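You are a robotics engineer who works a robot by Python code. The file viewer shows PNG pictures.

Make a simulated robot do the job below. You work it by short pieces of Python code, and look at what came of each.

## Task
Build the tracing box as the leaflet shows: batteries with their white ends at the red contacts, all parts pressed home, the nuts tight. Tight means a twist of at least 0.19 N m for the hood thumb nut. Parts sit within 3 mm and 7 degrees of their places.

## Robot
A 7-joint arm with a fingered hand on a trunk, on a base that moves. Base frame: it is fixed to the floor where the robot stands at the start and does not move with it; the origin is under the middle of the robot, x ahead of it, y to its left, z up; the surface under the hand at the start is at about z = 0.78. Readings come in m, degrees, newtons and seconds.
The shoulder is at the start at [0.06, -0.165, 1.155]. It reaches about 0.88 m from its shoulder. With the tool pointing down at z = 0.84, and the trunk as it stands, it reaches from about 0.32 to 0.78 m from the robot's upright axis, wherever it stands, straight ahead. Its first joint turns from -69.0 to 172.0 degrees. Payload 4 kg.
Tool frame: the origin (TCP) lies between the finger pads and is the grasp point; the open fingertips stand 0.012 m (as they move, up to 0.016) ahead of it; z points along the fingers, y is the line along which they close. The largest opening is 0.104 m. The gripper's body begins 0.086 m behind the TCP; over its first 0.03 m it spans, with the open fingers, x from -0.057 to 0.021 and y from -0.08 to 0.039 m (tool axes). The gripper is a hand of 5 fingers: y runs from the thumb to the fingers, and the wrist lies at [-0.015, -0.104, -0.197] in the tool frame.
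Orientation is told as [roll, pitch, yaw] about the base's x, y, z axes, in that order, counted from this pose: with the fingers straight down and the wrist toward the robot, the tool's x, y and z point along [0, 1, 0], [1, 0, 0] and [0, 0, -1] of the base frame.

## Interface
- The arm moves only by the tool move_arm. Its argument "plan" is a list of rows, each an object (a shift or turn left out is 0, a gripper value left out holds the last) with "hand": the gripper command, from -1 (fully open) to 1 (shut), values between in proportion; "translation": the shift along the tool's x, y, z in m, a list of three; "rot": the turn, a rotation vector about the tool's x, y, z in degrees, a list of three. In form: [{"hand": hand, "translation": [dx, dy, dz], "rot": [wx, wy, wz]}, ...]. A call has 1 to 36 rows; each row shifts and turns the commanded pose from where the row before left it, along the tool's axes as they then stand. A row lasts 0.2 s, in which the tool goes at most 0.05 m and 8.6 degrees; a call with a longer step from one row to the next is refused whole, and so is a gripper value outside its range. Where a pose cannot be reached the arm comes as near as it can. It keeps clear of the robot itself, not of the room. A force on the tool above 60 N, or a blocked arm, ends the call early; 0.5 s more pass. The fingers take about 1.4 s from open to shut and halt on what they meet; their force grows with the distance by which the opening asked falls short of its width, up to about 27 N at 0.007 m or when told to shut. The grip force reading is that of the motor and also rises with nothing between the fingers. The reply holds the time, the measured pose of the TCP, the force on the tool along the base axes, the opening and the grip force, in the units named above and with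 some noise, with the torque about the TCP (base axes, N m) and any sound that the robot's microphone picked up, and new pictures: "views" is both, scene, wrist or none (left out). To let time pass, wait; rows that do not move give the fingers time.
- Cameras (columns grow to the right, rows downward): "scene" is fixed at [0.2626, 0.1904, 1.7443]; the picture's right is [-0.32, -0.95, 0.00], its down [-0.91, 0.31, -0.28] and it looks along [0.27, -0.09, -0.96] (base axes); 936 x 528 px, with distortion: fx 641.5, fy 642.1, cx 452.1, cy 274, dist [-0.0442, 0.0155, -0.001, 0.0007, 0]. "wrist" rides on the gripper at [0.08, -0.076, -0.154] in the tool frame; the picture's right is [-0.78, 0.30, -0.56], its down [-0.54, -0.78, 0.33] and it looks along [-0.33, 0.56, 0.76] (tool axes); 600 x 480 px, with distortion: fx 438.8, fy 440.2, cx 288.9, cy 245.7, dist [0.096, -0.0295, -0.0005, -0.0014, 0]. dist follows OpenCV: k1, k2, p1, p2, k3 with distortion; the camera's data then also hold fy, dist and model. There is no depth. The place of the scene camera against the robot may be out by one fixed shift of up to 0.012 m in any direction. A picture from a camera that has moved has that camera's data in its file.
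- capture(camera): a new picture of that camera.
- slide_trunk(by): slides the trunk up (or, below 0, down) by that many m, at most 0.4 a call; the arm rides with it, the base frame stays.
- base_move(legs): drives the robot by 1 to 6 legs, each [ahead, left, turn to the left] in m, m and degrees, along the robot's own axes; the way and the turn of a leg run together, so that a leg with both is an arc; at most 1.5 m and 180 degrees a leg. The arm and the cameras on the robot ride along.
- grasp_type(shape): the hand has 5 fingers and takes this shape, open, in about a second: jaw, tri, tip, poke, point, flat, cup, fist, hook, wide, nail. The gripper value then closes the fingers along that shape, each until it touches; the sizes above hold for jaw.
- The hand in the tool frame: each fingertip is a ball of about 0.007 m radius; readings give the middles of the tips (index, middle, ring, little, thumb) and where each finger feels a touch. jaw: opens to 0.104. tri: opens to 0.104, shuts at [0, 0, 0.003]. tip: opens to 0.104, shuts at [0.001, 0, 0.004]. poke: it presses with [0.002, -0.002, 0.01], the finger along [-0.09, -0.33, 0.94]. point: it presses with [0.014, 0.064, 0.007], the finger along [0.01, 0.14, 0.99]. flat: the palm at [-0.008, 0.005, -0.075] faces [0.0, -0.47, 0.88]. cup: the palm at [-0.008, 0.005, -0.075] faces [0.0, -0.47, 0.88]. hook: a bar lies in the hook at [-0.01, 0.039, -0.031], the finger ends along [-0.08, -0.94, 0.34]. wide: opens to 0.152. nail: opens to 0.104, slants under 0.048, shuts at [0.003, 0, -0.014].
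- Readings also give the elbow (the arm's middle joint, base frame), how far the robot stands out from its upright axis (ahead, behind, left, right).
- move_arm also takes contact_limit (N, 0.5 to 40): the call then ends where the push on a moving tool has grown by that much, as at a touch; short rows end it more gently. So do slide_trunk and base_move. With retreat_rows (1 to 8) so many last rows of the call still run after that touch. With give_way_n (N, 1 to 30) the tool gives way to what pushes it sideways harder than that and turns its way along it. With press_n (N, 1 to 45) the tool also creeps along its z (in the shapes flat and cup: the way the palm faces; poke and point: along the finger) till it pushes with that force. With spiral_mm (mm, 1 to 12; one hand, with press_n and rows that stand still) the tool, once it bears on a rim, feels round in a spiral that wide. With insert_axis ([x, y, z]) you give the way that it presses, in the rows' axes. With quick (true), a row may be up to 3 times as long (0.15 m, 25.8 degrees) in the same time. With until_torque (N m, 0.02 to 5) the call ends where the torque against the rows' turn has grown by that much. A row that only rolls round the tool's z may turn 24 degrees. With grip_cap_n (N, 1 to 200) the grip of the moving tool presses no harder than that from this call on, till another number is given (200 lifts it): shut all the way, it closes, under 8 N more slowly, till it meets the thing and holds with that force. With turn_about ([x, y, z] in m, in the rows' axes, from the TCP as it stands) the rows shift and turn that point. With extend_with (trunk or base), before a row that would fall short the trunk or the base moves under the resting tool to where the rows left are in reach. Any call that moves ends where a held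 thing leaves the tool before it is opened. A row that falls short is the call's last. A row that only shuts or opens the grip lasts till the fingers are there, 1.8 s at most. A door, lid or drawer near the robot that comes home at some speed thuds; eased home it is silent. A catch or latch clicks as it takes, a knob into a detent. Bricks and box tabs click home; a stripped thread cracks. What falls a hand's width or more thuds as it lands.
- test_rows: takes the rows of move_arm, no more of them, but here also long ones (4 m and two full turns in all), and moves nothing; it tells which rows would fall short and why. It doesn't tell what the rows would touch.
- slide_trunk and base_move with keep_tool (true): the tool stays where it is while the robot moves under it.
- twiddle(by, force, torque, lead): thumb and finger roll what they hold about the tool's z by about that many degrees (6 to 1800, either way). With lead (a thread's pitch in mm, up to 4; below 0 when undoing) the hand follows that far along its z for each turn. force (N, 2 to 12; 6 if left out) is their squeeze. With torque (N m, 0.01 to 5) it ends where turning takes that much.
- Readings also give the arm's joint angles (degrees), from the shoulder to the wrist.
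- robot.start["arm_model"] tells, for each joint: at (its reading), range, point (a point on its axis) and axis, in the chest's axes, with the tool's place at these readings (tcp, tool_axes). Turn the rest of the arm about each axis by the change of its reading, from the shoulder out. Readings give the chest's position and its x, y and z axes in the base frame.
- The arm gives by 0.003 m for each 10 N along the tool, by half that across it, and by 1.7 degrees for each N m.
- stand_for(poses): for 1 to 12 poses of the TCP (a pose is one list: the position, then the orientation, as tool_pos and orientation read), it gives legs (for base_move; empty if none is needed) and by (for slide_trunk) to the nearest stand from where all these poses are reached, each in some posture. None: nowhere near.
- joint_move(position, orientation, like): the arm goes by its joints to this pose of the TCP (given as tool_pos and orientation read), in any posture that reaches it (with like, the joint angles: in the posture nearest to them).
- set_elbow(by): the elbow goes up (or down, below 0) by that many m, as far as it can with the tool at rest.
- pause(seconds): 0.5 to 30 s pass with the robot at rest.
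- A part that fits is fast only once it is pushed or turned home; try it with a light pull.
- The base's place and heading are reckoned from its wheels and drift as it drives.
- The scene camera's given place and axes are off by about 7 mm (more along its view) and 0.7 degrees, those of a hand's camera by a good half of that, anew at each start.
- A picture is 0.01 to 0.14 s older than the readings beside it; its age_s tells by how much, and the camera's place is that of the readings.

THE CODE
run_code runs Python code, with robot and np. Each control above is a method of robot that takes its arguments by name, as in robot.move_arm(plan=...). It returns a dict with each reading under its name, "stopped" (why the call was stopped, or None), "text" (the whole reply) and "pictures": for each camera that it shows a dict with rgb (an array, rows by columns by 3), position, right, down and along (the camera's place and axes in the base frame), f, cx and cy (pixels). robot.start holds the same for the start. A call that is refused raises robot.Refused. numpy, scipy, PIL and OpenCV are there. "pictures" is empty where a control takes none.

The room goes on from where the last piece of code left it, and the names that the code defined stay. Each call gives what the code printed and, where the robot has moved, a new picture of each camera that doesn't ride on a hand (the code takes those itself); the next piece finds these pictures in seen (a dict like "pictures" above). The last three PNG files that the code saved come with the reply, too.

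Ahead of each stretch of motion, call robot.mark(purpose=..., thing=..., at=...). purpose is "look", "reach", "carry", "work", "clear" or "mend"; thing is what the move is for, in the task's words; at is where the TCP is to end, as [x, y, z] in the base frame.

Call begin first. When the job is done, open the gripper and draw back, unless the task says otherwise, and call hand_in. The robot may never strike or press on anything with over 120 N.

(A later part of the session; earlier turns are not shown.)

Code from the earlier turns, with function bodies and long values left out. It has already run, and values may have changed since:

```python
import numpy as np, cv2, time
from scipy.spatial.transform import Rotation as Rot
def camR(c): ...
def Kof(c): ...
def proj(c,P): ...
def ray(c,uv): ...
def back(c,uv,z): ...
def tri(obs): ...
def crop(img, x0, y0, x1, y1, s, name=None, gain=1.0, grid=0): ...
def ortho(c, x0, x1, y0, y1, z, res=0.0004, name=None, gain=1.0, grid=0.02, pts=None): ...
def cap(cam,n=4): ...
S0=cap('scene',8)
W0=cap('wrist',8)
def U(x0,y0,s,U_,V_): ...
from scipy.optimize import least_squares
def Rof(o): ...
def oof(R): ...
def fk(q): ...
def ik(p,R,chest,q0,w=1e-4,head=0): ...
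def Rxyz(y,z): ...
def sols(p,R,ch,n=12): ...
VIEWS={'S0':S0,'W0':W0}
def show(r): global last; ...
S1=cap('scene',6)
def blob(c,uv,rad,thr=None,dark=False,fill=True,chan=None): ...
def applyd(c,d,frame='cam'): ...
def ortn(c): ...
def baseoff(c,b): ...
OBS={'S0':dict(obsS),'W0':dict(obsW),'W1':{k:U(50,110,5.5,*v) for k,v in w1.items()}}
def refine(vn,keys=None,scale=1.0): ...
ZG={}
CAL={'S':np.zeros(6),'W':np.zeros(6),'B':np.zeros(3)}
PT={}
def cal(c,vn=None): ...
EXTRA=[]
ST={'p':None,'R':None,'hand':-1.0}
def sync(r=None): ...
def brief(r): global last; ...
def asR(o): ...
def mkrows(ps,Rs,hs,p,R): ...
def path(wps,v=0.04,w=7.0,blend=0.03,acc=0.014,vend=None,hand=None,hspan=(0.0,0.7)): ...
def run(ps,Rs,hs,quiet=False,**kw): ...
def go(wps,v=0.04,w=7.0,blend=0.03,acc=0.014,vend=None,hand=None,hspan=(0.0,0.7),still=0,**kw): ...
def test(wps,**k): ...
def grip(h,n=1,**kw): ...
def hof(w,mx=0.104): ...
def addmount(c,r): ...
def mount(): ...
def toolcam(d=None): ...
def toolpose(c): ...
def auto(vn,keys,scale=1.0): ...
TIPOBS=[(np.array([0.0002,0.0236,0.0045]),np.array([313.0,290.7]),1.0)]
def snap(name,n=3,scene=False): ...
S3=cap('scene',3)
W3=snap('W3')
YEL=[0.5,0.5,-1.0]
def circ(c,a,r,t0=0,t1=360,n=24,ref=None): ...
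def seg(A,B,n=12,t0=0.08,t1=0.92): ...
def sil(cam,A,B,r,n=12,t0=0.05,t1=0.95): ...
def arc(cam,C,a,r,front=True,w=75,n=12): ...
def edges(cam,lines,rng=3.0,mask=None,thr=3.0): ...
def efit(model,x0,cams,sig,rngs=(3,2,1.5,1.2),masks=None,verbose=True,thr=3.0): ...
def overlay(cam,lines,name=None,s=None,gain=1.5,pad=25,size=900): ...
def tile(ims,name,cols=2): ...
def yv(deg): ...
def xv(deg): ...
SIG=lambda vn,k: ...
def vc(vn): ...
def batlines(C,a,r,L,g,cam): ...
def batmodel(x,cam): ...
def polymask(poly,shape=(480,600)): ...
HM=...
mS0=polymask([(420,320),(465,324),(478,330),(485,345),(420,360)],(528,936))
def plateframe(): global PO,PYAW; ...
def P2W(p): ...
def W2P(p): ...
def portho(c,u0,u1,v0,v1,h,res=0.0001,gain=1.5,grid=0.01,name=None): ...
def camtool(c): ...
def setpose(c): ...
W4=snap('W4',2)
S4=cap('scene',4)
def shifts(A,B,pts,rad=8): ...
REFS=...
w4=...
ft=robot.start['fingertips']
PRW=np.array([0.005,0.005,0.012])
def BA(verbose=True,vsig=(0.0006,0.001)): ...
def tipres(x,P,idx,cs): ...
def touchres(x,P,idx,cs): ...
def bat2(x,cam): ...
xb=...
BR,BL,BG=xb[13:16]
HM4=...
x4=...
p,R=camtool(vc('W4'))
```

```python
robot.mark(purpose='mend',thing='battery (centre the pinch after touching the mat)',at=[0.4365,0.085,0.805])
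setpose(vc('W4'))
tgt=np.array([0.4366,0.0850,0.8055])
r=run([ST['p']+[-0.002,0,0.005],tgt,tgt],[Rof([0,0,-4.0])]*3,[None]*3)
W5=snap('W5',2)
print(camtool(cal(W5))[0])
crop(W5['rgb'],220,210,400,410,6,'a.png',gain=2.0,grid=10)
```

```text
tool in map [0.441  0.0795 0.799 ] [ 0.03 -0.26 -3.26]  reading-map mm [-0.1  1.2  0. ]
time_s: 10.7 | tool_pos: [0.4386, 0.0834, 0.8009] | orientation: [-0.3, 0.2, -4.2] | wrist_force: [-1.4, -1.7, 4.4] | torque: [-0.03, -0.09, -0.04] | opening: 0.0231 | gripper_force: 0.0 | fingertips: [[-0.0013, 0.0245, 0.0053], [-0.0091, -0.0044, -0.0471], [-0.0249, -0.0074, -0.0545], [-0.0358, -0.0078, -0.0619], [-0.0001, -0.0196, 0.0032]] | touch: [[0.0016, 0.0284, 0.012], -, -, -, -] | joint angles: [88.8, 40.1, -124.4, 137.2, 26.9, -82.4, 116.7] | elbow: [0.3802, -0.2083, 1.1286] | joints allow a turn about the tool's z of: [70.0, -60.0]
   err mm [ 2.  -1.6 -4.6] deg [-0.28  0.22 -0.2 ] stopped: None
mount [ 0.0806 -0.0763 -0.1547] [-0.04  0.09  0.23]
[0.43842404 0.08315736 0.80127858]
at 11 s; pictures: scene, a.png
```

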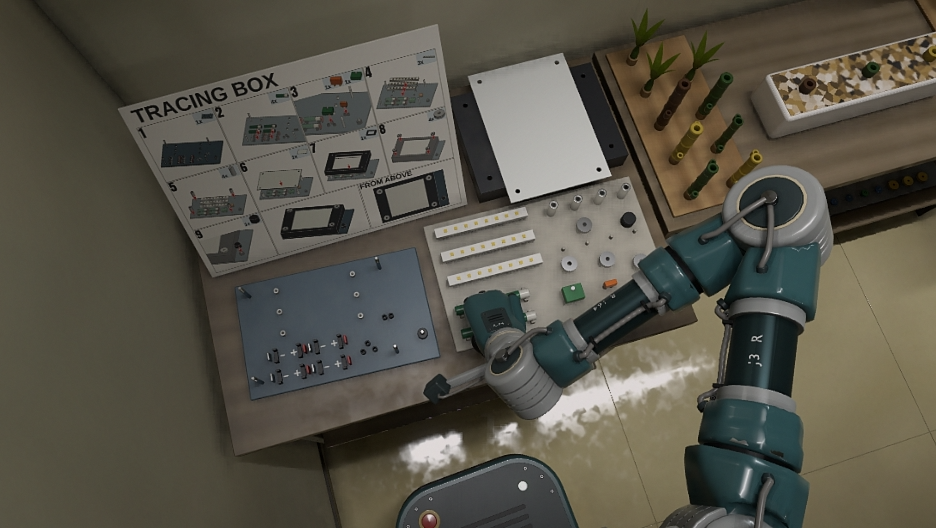

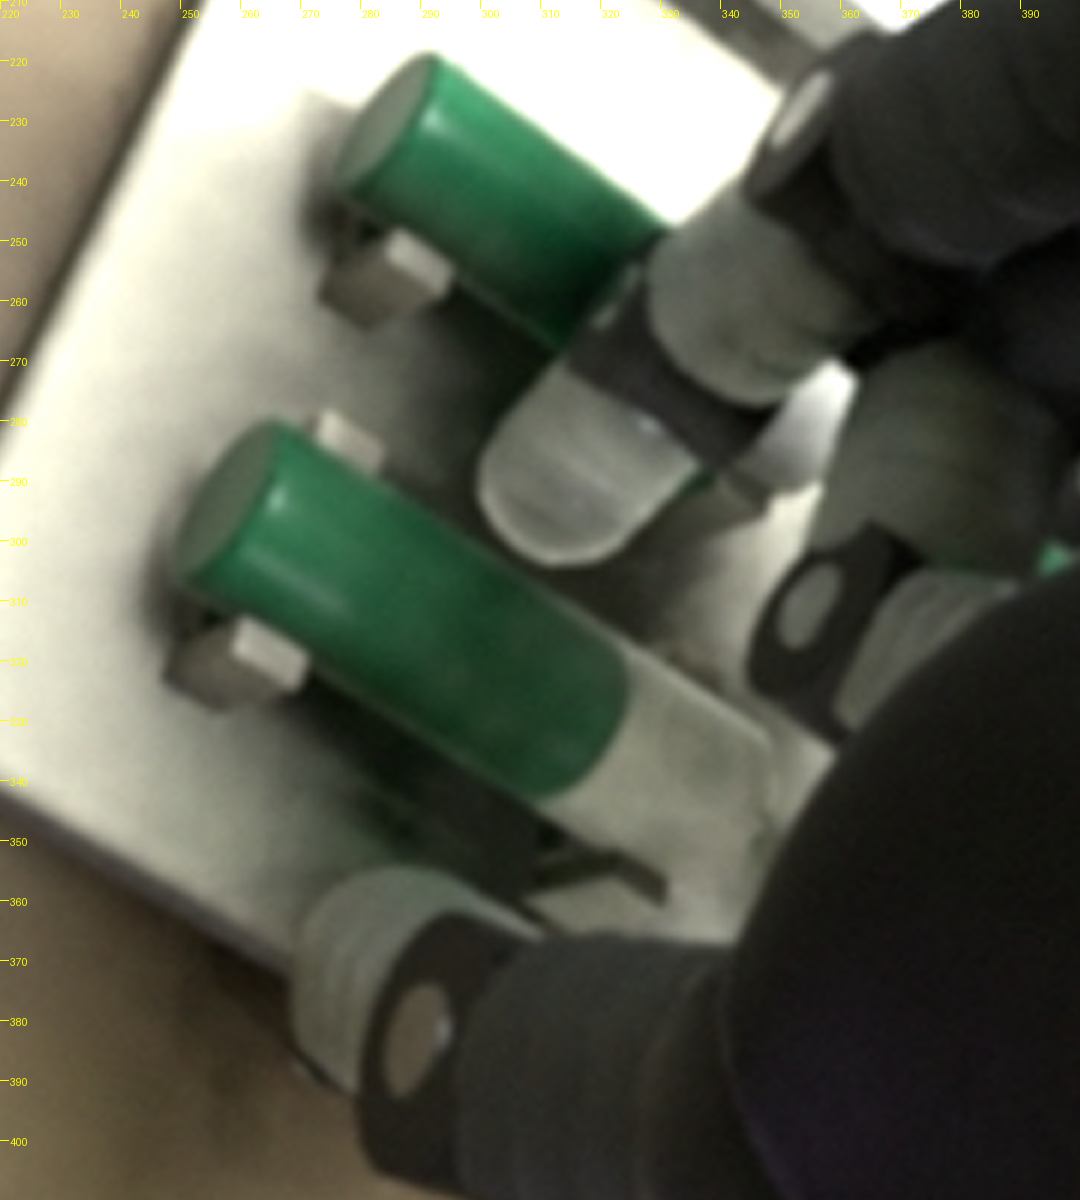

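```python
ST['p']=np.array([0.4380,0.0835,0.8005])
c5=cal(W5)
x5=efit(bat2,[x4[0]+.004,x4[1],-6,x4[3]+.004,x4[4],-6,xb[12]],[c5],[.003,.002,1,.003,.002,1,.0001],masks=[HM],rngs=(5,3,2,1.5))
overlay(c5,bat2(x5,c5),'a.png')
tgt=np.array([x5[0],x5[1]-0.0007,0.8055])
r=run([ST['p']+[0,0,0.005],tgt,tgt],[Rof([0,0,-5.5])]*3,[None]*3)
W5=snap('W5',2); c5=cal(W5)
x5=efit(bat2,x5,[c5],[.003,.002,1,.003,.002,1,.0001],masks=[HM4],rngs=(5,3,2,1.5))
overlay(c5,bat2(x5,c5),'b.png')
p,R=camtool(c5); print(p,oof(R),R.T@(np.array([x5[0],x5[1],x5[6]])-p))
S5=cap('scene',3); print(shifts(S3,S5,REFS))
```

```text
efit n [94] med px 0.37 [ 0.4415  0.0869 -6.6577  0.4783  0.0836 -6.9012  0.8005]
time_s: 11.8 | tool_pos: [0.4417, 0.0868, 0.8053] | orientation: [-0.2, 0.0, -5.7] | wrist_force: [0.7, 0.1, 0.5] | torque: [0.01, -0.02, 0.03] | opening: 0.0224 | gripper_force: 0.0 | fingertips: [[0.0001, 0.019, 0.0034], [-0.0091, -0.0044, -0.0471], [-0.0249, -0.0074, -0.0545], [-0.0358, -0.0078, -0.0619], [0.0003, -0.0195, 0.0025]] | joint angles: [88.8, 39.3, -123.1, 137.0, 28.4, -83.9, 117.6] | elbow: [0.3831, -0.2069, 1.1318] | joints allow a turn about the tool's z of: [70.0, -70.0]
   err mm [ 0.2  0.6 -0.2] deg [-0.2   0.02 -0.2 ] stopped: None
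mount [ 0.0807 -0.0772 -0.1552] [-0.03 -0.09 -0.03]
efit n [84] med px 0.28 [ 0.441   0.0864 -7.2511  0.4773  0.0835 -7.0054  0.8005]
[0.44064686 0.08712748 0.80585834] [-0.15270366  0.07816048 -5.66417553] [-0.00062902  0.00042719  0.00533042]
{'matFL': (-0.16, -5.54, 0.98), 'da0': (-0.36, -5.43, 0.98), 'da7': (-0.3, -3.49, 0.93), 'dc0': (-1.69, -5.34, 0.98), 'sp1': (0.25, -2.74, 0.79), 'sp4': (0.67, -1.4, 0.95), 'knob': (-0.09, -1.29, 0.99), 'nut': (-1.25, -2.73, 0.96), 'green': (-2.03, -2.83, 0.95), 'L1': (-0.02, 0.02, 1.0), 'pot': (-0.01, -0.0, 1.0), 'diff': (0.0, 0.0, 1.0), 'hood': (0.0, 0.01, 1.0), 'leaf': (-0.0, -0.03, 1.0)}
at 12 s; pictures: scene, a.png, b.png
```

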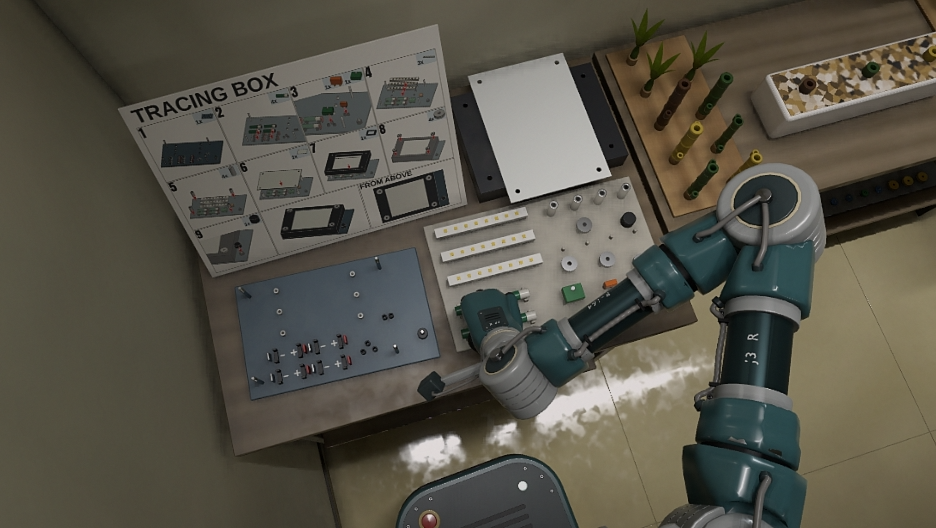

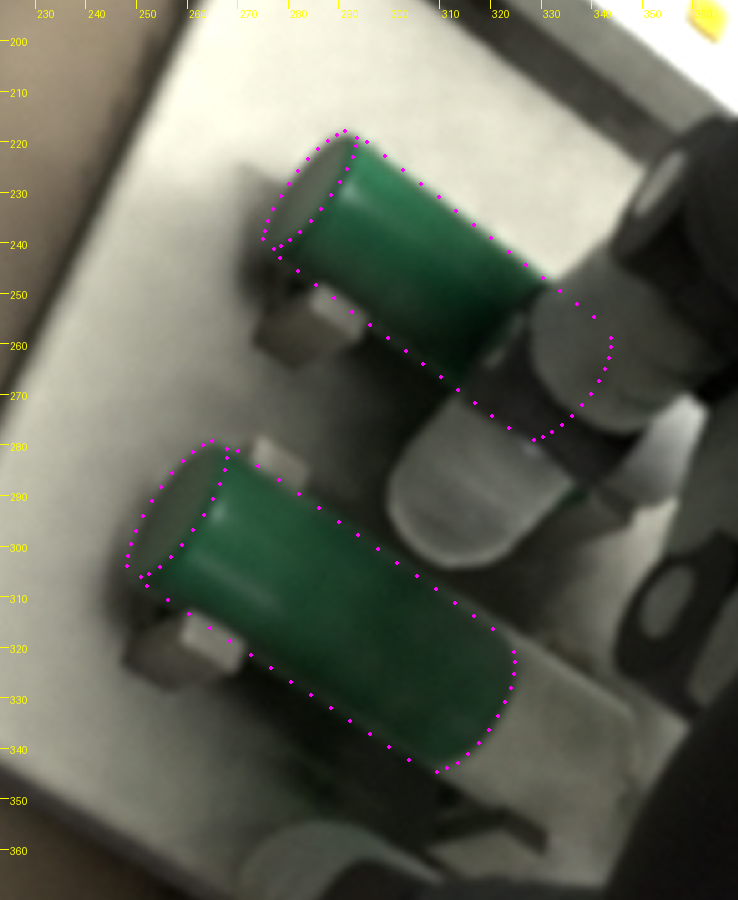

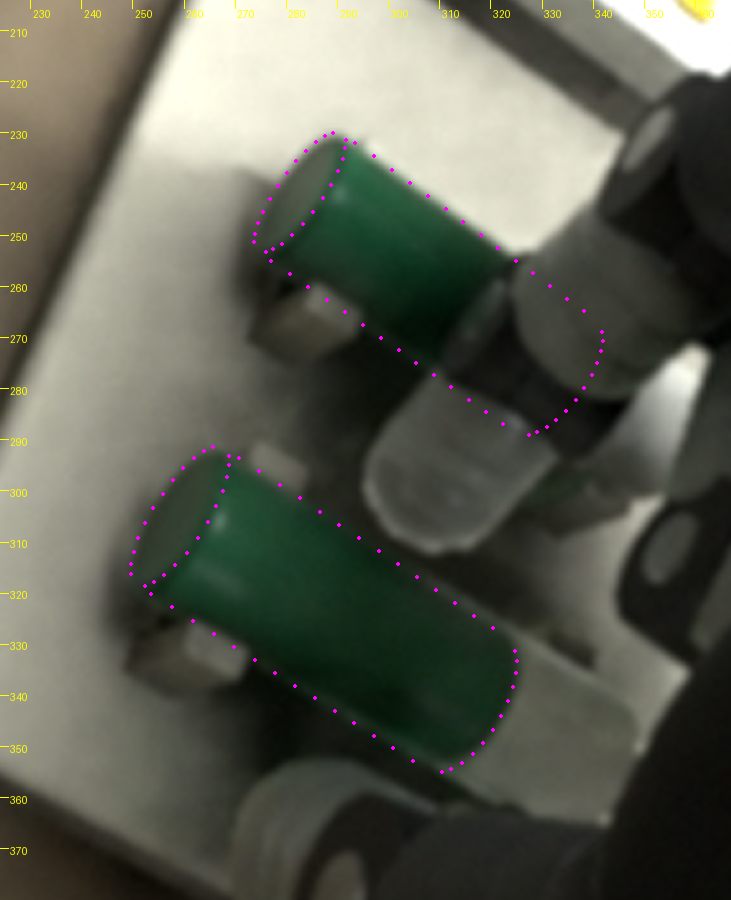

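```python
robot.mark(purpose='reach',thing='battery',at=[0.441,0.087,0.8045])
setpose(c5)
t=ST['p']+[0,0,-0.0013]
r=run([t,t],[ST['R']]*2,[None,1.0],grip_cap_n=15)
W6=snap('W6',2); c6=cal(W6)
def bat1(x,cam):
    a=Rot.from_euler('z',x[3],degrees=True).apply(Rot.from_euler('x',x[4],degrees=True).apply([0,1,0]))
    return batlines(x[:3],a,BR,BL,BG,cam)
x6=efit(bat1,[x5[0],x5[1],0.8005,-6,0],[c6],[.002,.002,.0001,2,.1],masks=[HM4],rngs=(4,3,2,1.5))
overlay(c6,bat1(x6,c6),'a.png',gain=2.2,pad=40)
p,R=camtool(c6); print(p,oof(R),R.T@(x6[:3]-p))
```

```text
tool in map [0.4406 0.0871 0.8059] [-0.15  0.08 -5.66]  reading-map mm [ 1.1 -0.3 -0.6]
time_s: 13.5 | tool_pos: [0.4401, 0.0874, 0.8039] | orientation: [-0.2, 0.1, -5.9] | wrist_force: [0.0, -2.2, 0.5] | torque: [0.02, -0.01, -0.12] | opening: 0.007 | gripper_force: 15.3 | fingertips: [[0.0074, 0.0092, 0.0041], [-0.0102, -0.0044, -0.053], [-0.0251, -0.0072, -0.0605], [-0.0362, -0.0075, -0.0669], [0.0014, -0.0095, 0.003]] | touch: [[0.0089, 0.0087, 0.004], -, -, -, [0.0019, -0.0046, 0.0032]] | joint angles: [88.6, 39.1, -123.2, 136.8, 28.3, -84.1, 117.8] | elbow: [0.3854, -0.2045, 1.129] | joints allow a turn about the tool's z of: [70.0, -70.0]
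   err mm [-0.5  0.3 -0.7] deg [-0.04  0.03 -0.24] stopped: None
mount [ 0.0802 -0.0768 -0.1544] [-0.08  0.12  0.03]
efit n [45] med px 0.28 [ 4.4010e-01  8.8900e-02  8.0050e-01 -5.8431e+00  1.4000e-03]
[0.43951988 0.08667572 0.80405976] [-0.29947692  0.08347783 -6.00522413] [0.0022976  0.00037087 0.00354878]
at 14 s; pictures: scene, a.png
```

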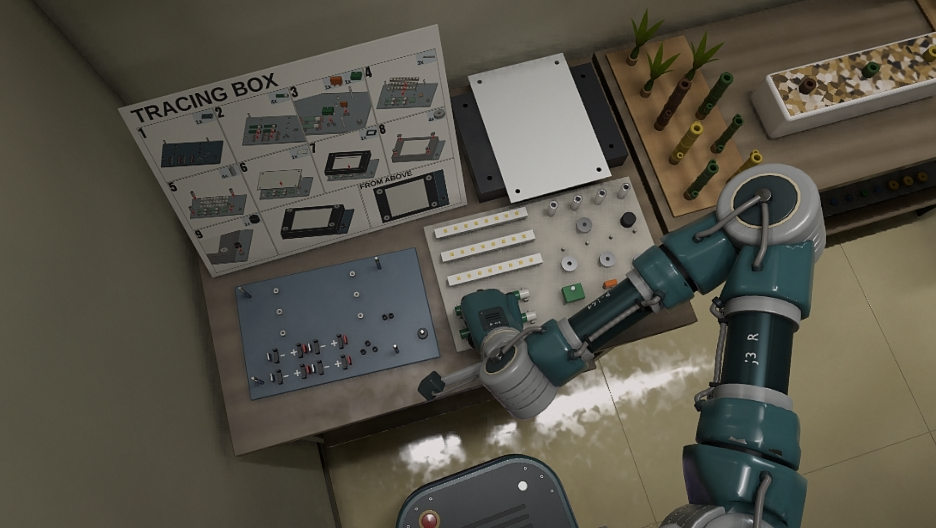

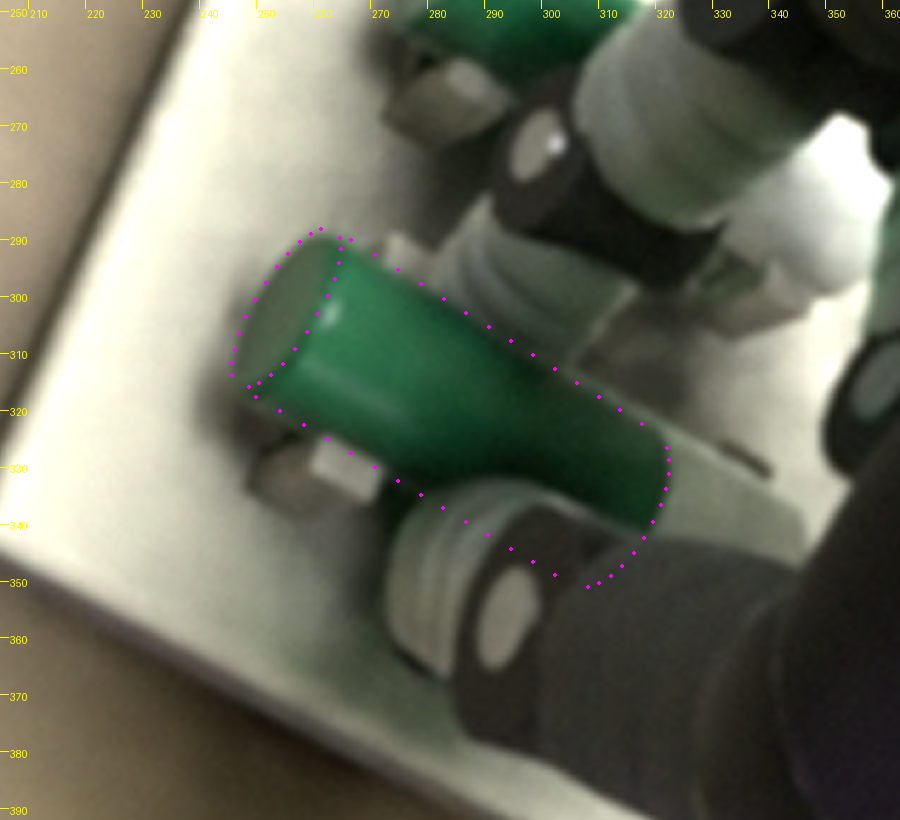

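```python
r=grip(1.0,n=2,grip_cap_n=5)
W6=snap('W6',2); c6=cal(W6)
x6=efit(bat1,x6,[c6],[.002,.002,.0001,2,.1],masks=[HM4],rngs=(4,3,2,1.5))
overlay(c6,bat1(x6,c6),'a.png',gain=2.2,pad=40)
p,R=camtool(c6); print(p,oof(R),R.T@(x6[:3]-p))
```

```text
time_s: 14.5 | tool_pos: [0.4401, 0.0879, 0.8043] | orientation: [-0.4, 0.2, -5.6] | wrist_force: [-1.1, 0.0, 0.7] | mean force: [-0.1, -0.67, 0.12] | torque: [0.01, -0.02, 0.06] | opening: 0.0061 | gripper_force: 5.6 | fingertips: [[0.0014, 0.0118, 0.0039], [-0.0084, -0.0023, -0.0587], [-0.0248, -0.0043, -0.0663], [-0.0378, -0.0061, -0.0714], [0.0001, -0.0113, 0.0034]] | touch: [[0.0008, 0.0086, 0.0035], -, -, -, [0.0012, -0.005, 0.003]] | joint angles: [88.7, 39.2, -123.2, 136.9, 28.3, -83.8, 117.6] | elbow: [0.3833, -0.2011, 1.1287] | joints allow a turn about the tool's z of: [70.0, -70.0]
   err mm [-0.5  0.8 -0.3] deg [-0.23  0.15  0.06] stopped: None
mount [ 0.0802 -0.076  -0.1542] [ 0.1  -0.08  0.19]
efit n [38] med px 0.25 [ 0.4409  0.0871  0.8005 -6.2568 -0.0159]
[0.44059039 0.08797575 0.80392432] [-0.20262041  0.10100183 -5.66757673] [-0.00080291  0.00044738  0.00338025]
at 14 s; pictures: scene, a.png
```

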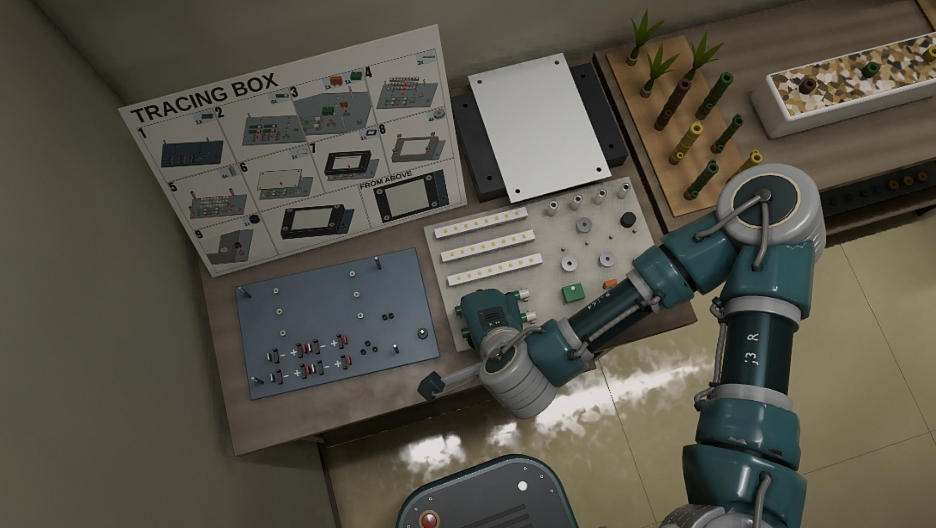

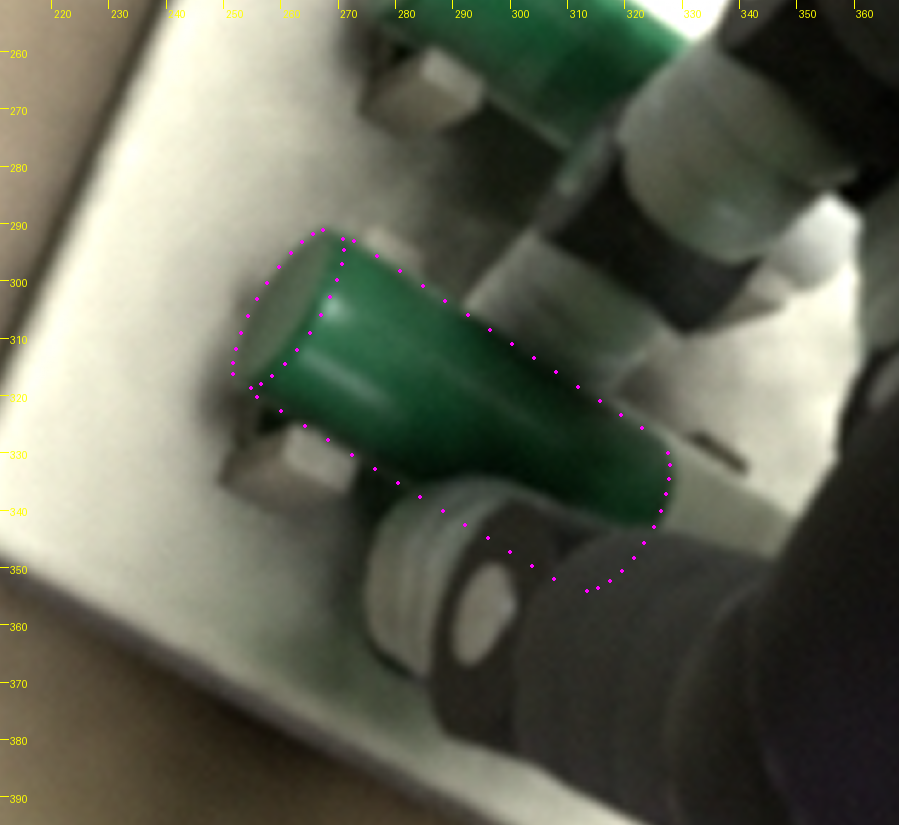

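```python
p,R=camtool(c6); HELD=R.T@(x6[:3]-p); HYAW=x6[3]-oof(R)[2]
setpose(c6)
robot.mark(purpose='carry',thing='battery into the far right holder',at=[0.498,0.305,0.803])
slot=P2W([-0.0335,-0.0033,0.0]); print(slot)
wp=[(ST['p']+[0,0,0.065],None),([slot[0],slot[1],0.872],PYAW),([slot[0],slot[1],0.824],PYAW)]
test(wp)
r=go(wp,blend=0.035,still=1)
W7=snap('W7',3)
crop(W7['rgb'],0,0,600,480,3,'a.png',gain=1.3,grid=20)
```

```text
tool in map [0.4406 0.088  0.8039] [-0.2   0.1  -5.67]  reading-map mm [-0.5 -0.1  0.4]
[0.49764057 0.30601399 0.7891089 ]
10 rows; every row is in reach
fingertips at the last pose, as now bent (base frame): [[0.509, 0.305, 0.819], [0.496, 0.297, 0.882], [0.492, 0.281, 0.889], [0.488, 0.269, 0.894], [0.487, 0.307, 0.82]]
time_s: 17.1 | tool_pos: [0.4971, 0.305, 0.823] | orientation: [-0.3, 0.1, -6.2] | wrist_force: [0.5, 0.2, 0.7] | torque: [0.0, 0.01, 0.02] | opening: 0.0064 | gripper_force: 5.5 | fingertips: [[0.0014, 0.0118, 0.0039], [-0.008, -0.0027, -0.0571], [-0.0256, -0.005, -0.065], [-0.0374, -0.0053, -0.0699], [0.0021, -0.0099, 0.0032]] | touch: [[0.0008, 0.0096, 0.0031], -, -, -, [0.0012, -0.0052, 0.0029]] | joint angles: [86.3, 1.9, -110.3, 104.6, 46.8, -87.3, 117.8] | elbow: [0.4477, 0.0066, 1.1249] | joints allow a turn about the tool's z of: [80.0, -80.0]
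   err mm [-0.5 -1.  -1. ] deg [-0.29  0.13  0.09] stopped: None
mount [ 0.0807 -0.0752 -0.1522] [-0.02 -0.03 -0.01]
at 17 s; pictures: scene, a.png
```

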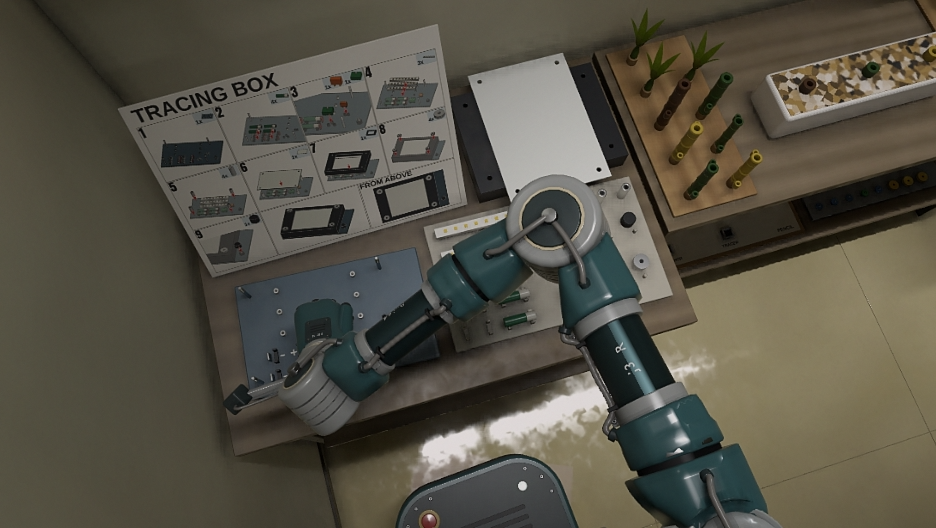

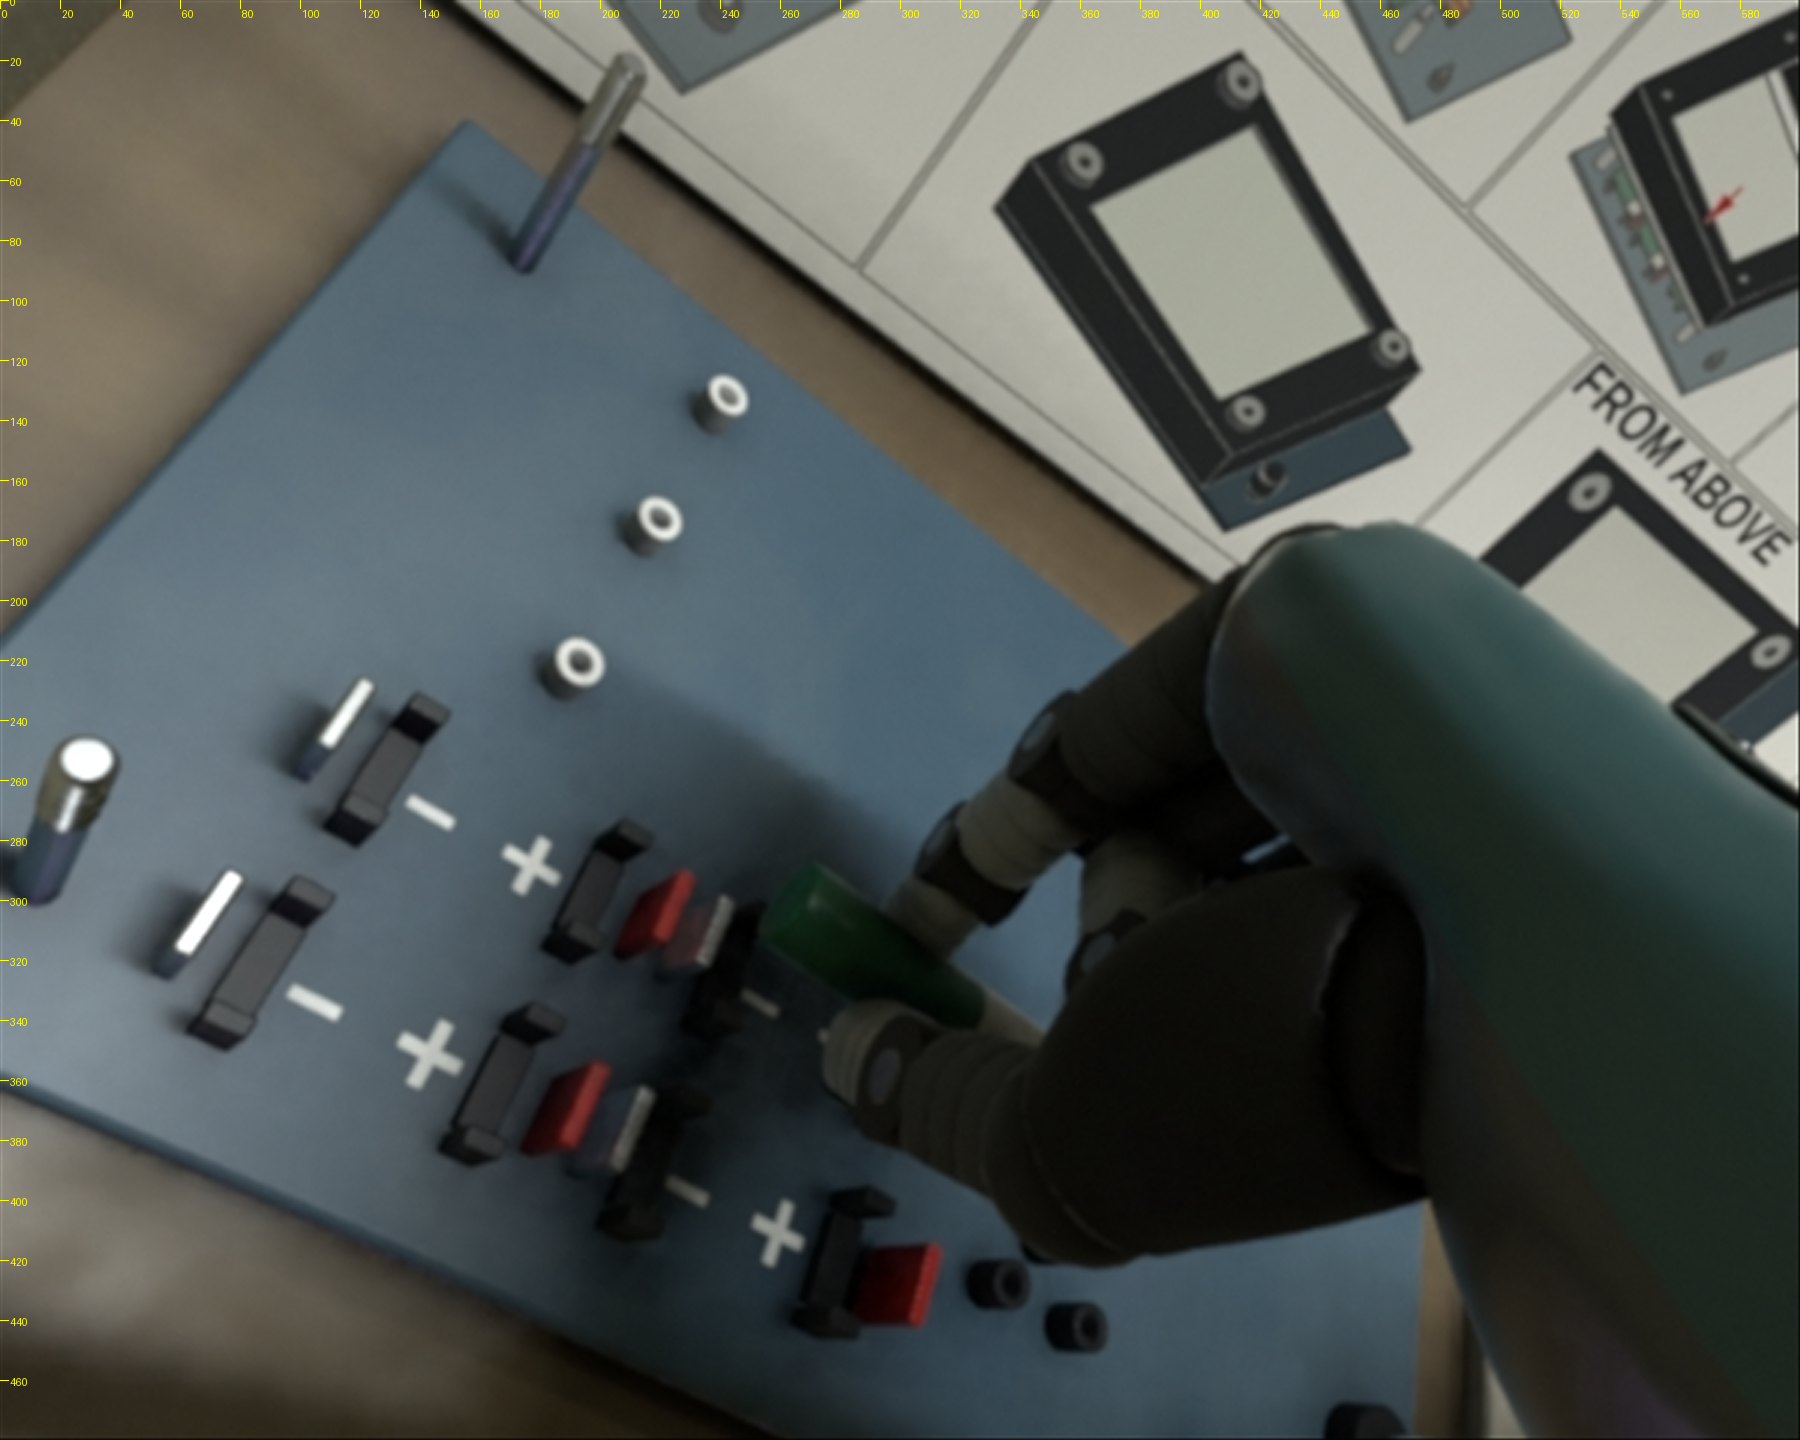

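```python
auto('W7',['L1','L2','L3','pF1','pN1','pN2','mF1','mN1','mF2','mN2'])
OBS['W7']['tNL']=blob(W7,U(0,0,3,87,759),13); OBS['W7']['G1']=U(0,0,3,1011,1284);OBS['W7']['G3']=U(0,0,3,1089,1328); OBS['W7']['cFL']=U(0,0,3,467,118); OBS['W7']['tFL']=U(0,0,3,629,66)
del OBS['W7']['mF2']
BA(False); plateframe(); print(PO,PYAW)
c7=vc('W7'); p,R=camtool(c7)
HMb=polymask([(600,170),(430,170),(360,215),(322,255),(300,285),(300,298),(322,312),(345,292),(358,300),(355,325),(345,345),(312,342),(298,330),(278,333),(270,350),(278,372),(330,410),(370,430),(480,410),(510,480),(600,480)])
x7=efit(bat1,np.r_[p+R@HELD,oof(R)[2]+HYAW,0],[c7],[.001,.001,.0005,5,5],masks=[HMb],rngs=(4,3,2,1.5),thr=1.0)
print(HELD,R.T@(x7[:3]-p),W2P(x7[:3]))
tile([overlay(c7,bat1(x7,c7),gain=4,pad=30),overlay(c6,bat1(x6,c6),gain=2.5,pad=30)],'a.png')
```

```text
L1 [242.8 131.6] [-0.5  0.5]; L2 [220.2 172.7] [-0.4  0.4]; L3 [193.3 220.3] [-0.4 -0. ]; pF1 [176.7 288. ] [-0.4 -0.2]; pN1 [142.7 351.1] [-0.4 -0.3]; pN2 [259.1 410.9] [-0.3 -0.1]; mF1 [143.4 270.7] [-0.6 -0.2]; mN1 [104.9 334.1] [-0.4 -0.4]; mF2 [253.8 334.7] [0.1 0.2]; mN2 [230.8 397.8] [1.3 0.5]; 
S [ 2.1 -3.3 -2.5] [0.43 0.12 0.71] W [ -7.23  -3.28 -14.8 ] [-0.03 -0.23  0.23] +- [0.46 0.5  1.44] [0.11 0.11 0.13] B [ 0.4 -0.4] 0.19
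S0 49 rms 0.22 worst cFL 0.61 
W0 33 rms 0.17 worst cmF 0.48 [ 0.02 -0.01  0.  ] [ 0.005 -0.    -0.007]
W1 21 rms 0.28 worst tNR 0.75 [-0.15  0.27 -0.21] [-0.033 -0.     0.01 ]
W2 20 rms 0.23 worst tNR 0.43 [ 0.45 -0.09  0.26] [-0.019  0.003 -0.012]
W3 18 rms 0.28 worst pot 0.91 [-0.75 -0.08  0.68] [-0.007 -0.046  0.011]
W4 15 rms 0.39 worst pot 1.04 [ 0.16 -0.   -0.38] [ 0.012  0.031 -0.023]
S4 10 rms 0.04 worst ec0 0.07 
W7 14 rms 0.43 worst mN2 1.31 [ 0.14 -0.08 -0.29] [0.046 0.01  0.028]
extra [array([-0.5, -2.7, -1. ,  1.6,  0.2, -0.1,  0.3,  0.2,  0.7,  0.3]), np.float64(0.3)]
[0.53174508 0.30575322 0.78907245] -6.328122152341671
efit n [43] med px 0.17 [  0.4985   0.3049   0.8189 -10.2094  -0.2332]
[-0.00080291  0.00044738  0.00338025] [-0.00013261  0.00033584  0.0024071 ] [-0.03296669 -0.00446598  0.02979555]
at 17 s; pictures: a.png
```

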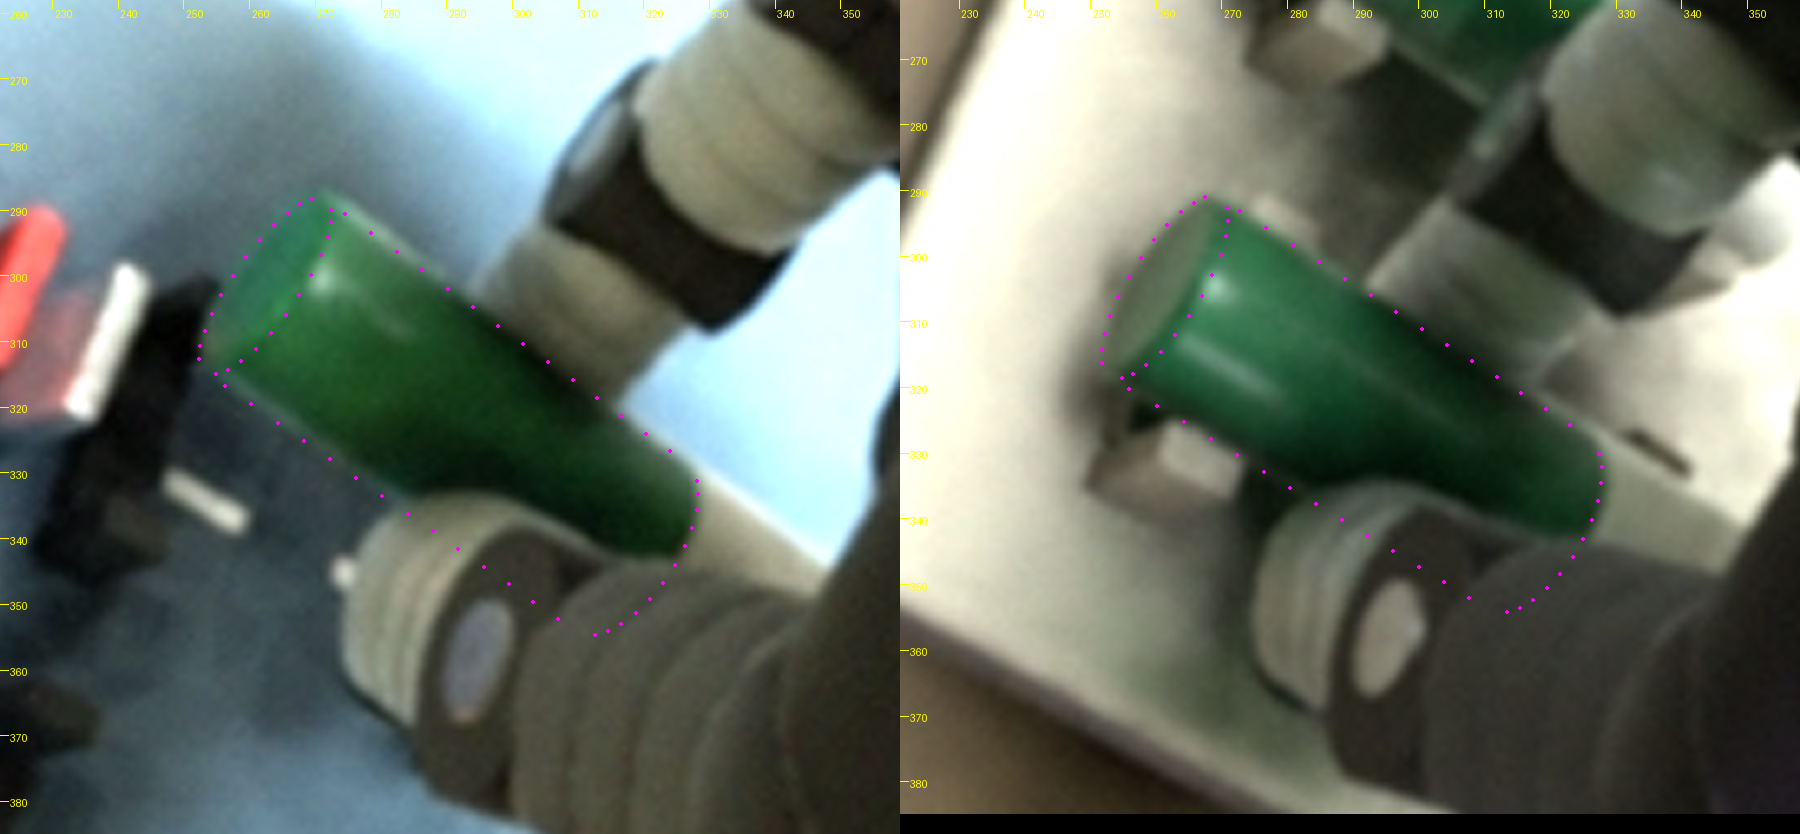

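```python
setpose(c7)
HELD=R.T@(x7[:3]-p); dyaw=PYAW-x7[3]-0.4
Rn=Rot.from_euler('z',dyaw,degrees=True).as_matrix()@R
def tcp_for(center,Rn,held): return np.asarray(center)-Rn@held
hs=[0.027,0.025,0.022,0.019,0.016,0.014,0.012,0.0105,0.009,0.008]
ps=[tcp_for(P2W([-0.0335,-0.0033,h]),Rn,HELD) for h in hs]
r=run(ps,[Rn]*len(ps),[None]*len(ps),contact_limit=5)
W8=snap('W8',2)
crop(W8['rgb'],160,220,420,460,5,'a.png',gain=3,grid=10)
```

```text
tool in map [0.4982 0.3051 0.8213] [-0.27  0.08 -6.19]  reading-map mm [-1.1 -0.1  1.7]
time_s: 19.3 | tool_pos: [0.4977, 0.3074, 0.8064] | orientation: [-0.2, 0.2, -3.2] | wrist_force: [-1.0, -0.2, 1.1] | torque: [0.0, -0.03, 0.0] | opening: 0.0082 | gripper_force: 4.6 | fingertips: [[0.0013, 0.0094, 0.0041], [-0.008, -0.0027, -0.0571], [-0.0256, -0.005, -0.065], [-0.0374, -0.0053, -0.0699], [0.0006, -0.0121, 0.003]] | touch: [[0.0008, 0.0072, 0.0038], -, -, -, [0.0001, -0.0071, 0.0028]] | joint angles: [84.9, 2.0, -111.6, 103.8, 44.3, -84.7, 115.8] | elbow: [0.4486, 0.0046, 1.1176] | joints allow a turn about the tool's z of: [80.0, -80.0] | stopped in row 9: the force on the tool changed by as much as was asked; the commanded pose now lies on the row's line, as far along as the tool got
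   err mm [-0.1  1.1  6.9] deg [ 0.07  0.12 -0.49] stopped: stopped in row 9: the force on the tool changed by as much as was asked; the commanded pose now lies on the row's line, as far along as the tool got
mount [ 0.0802 -0.076  -0.1539] [ 0.04 -0.03  0.02]
at 19 s; pictures: scene, a.png
```

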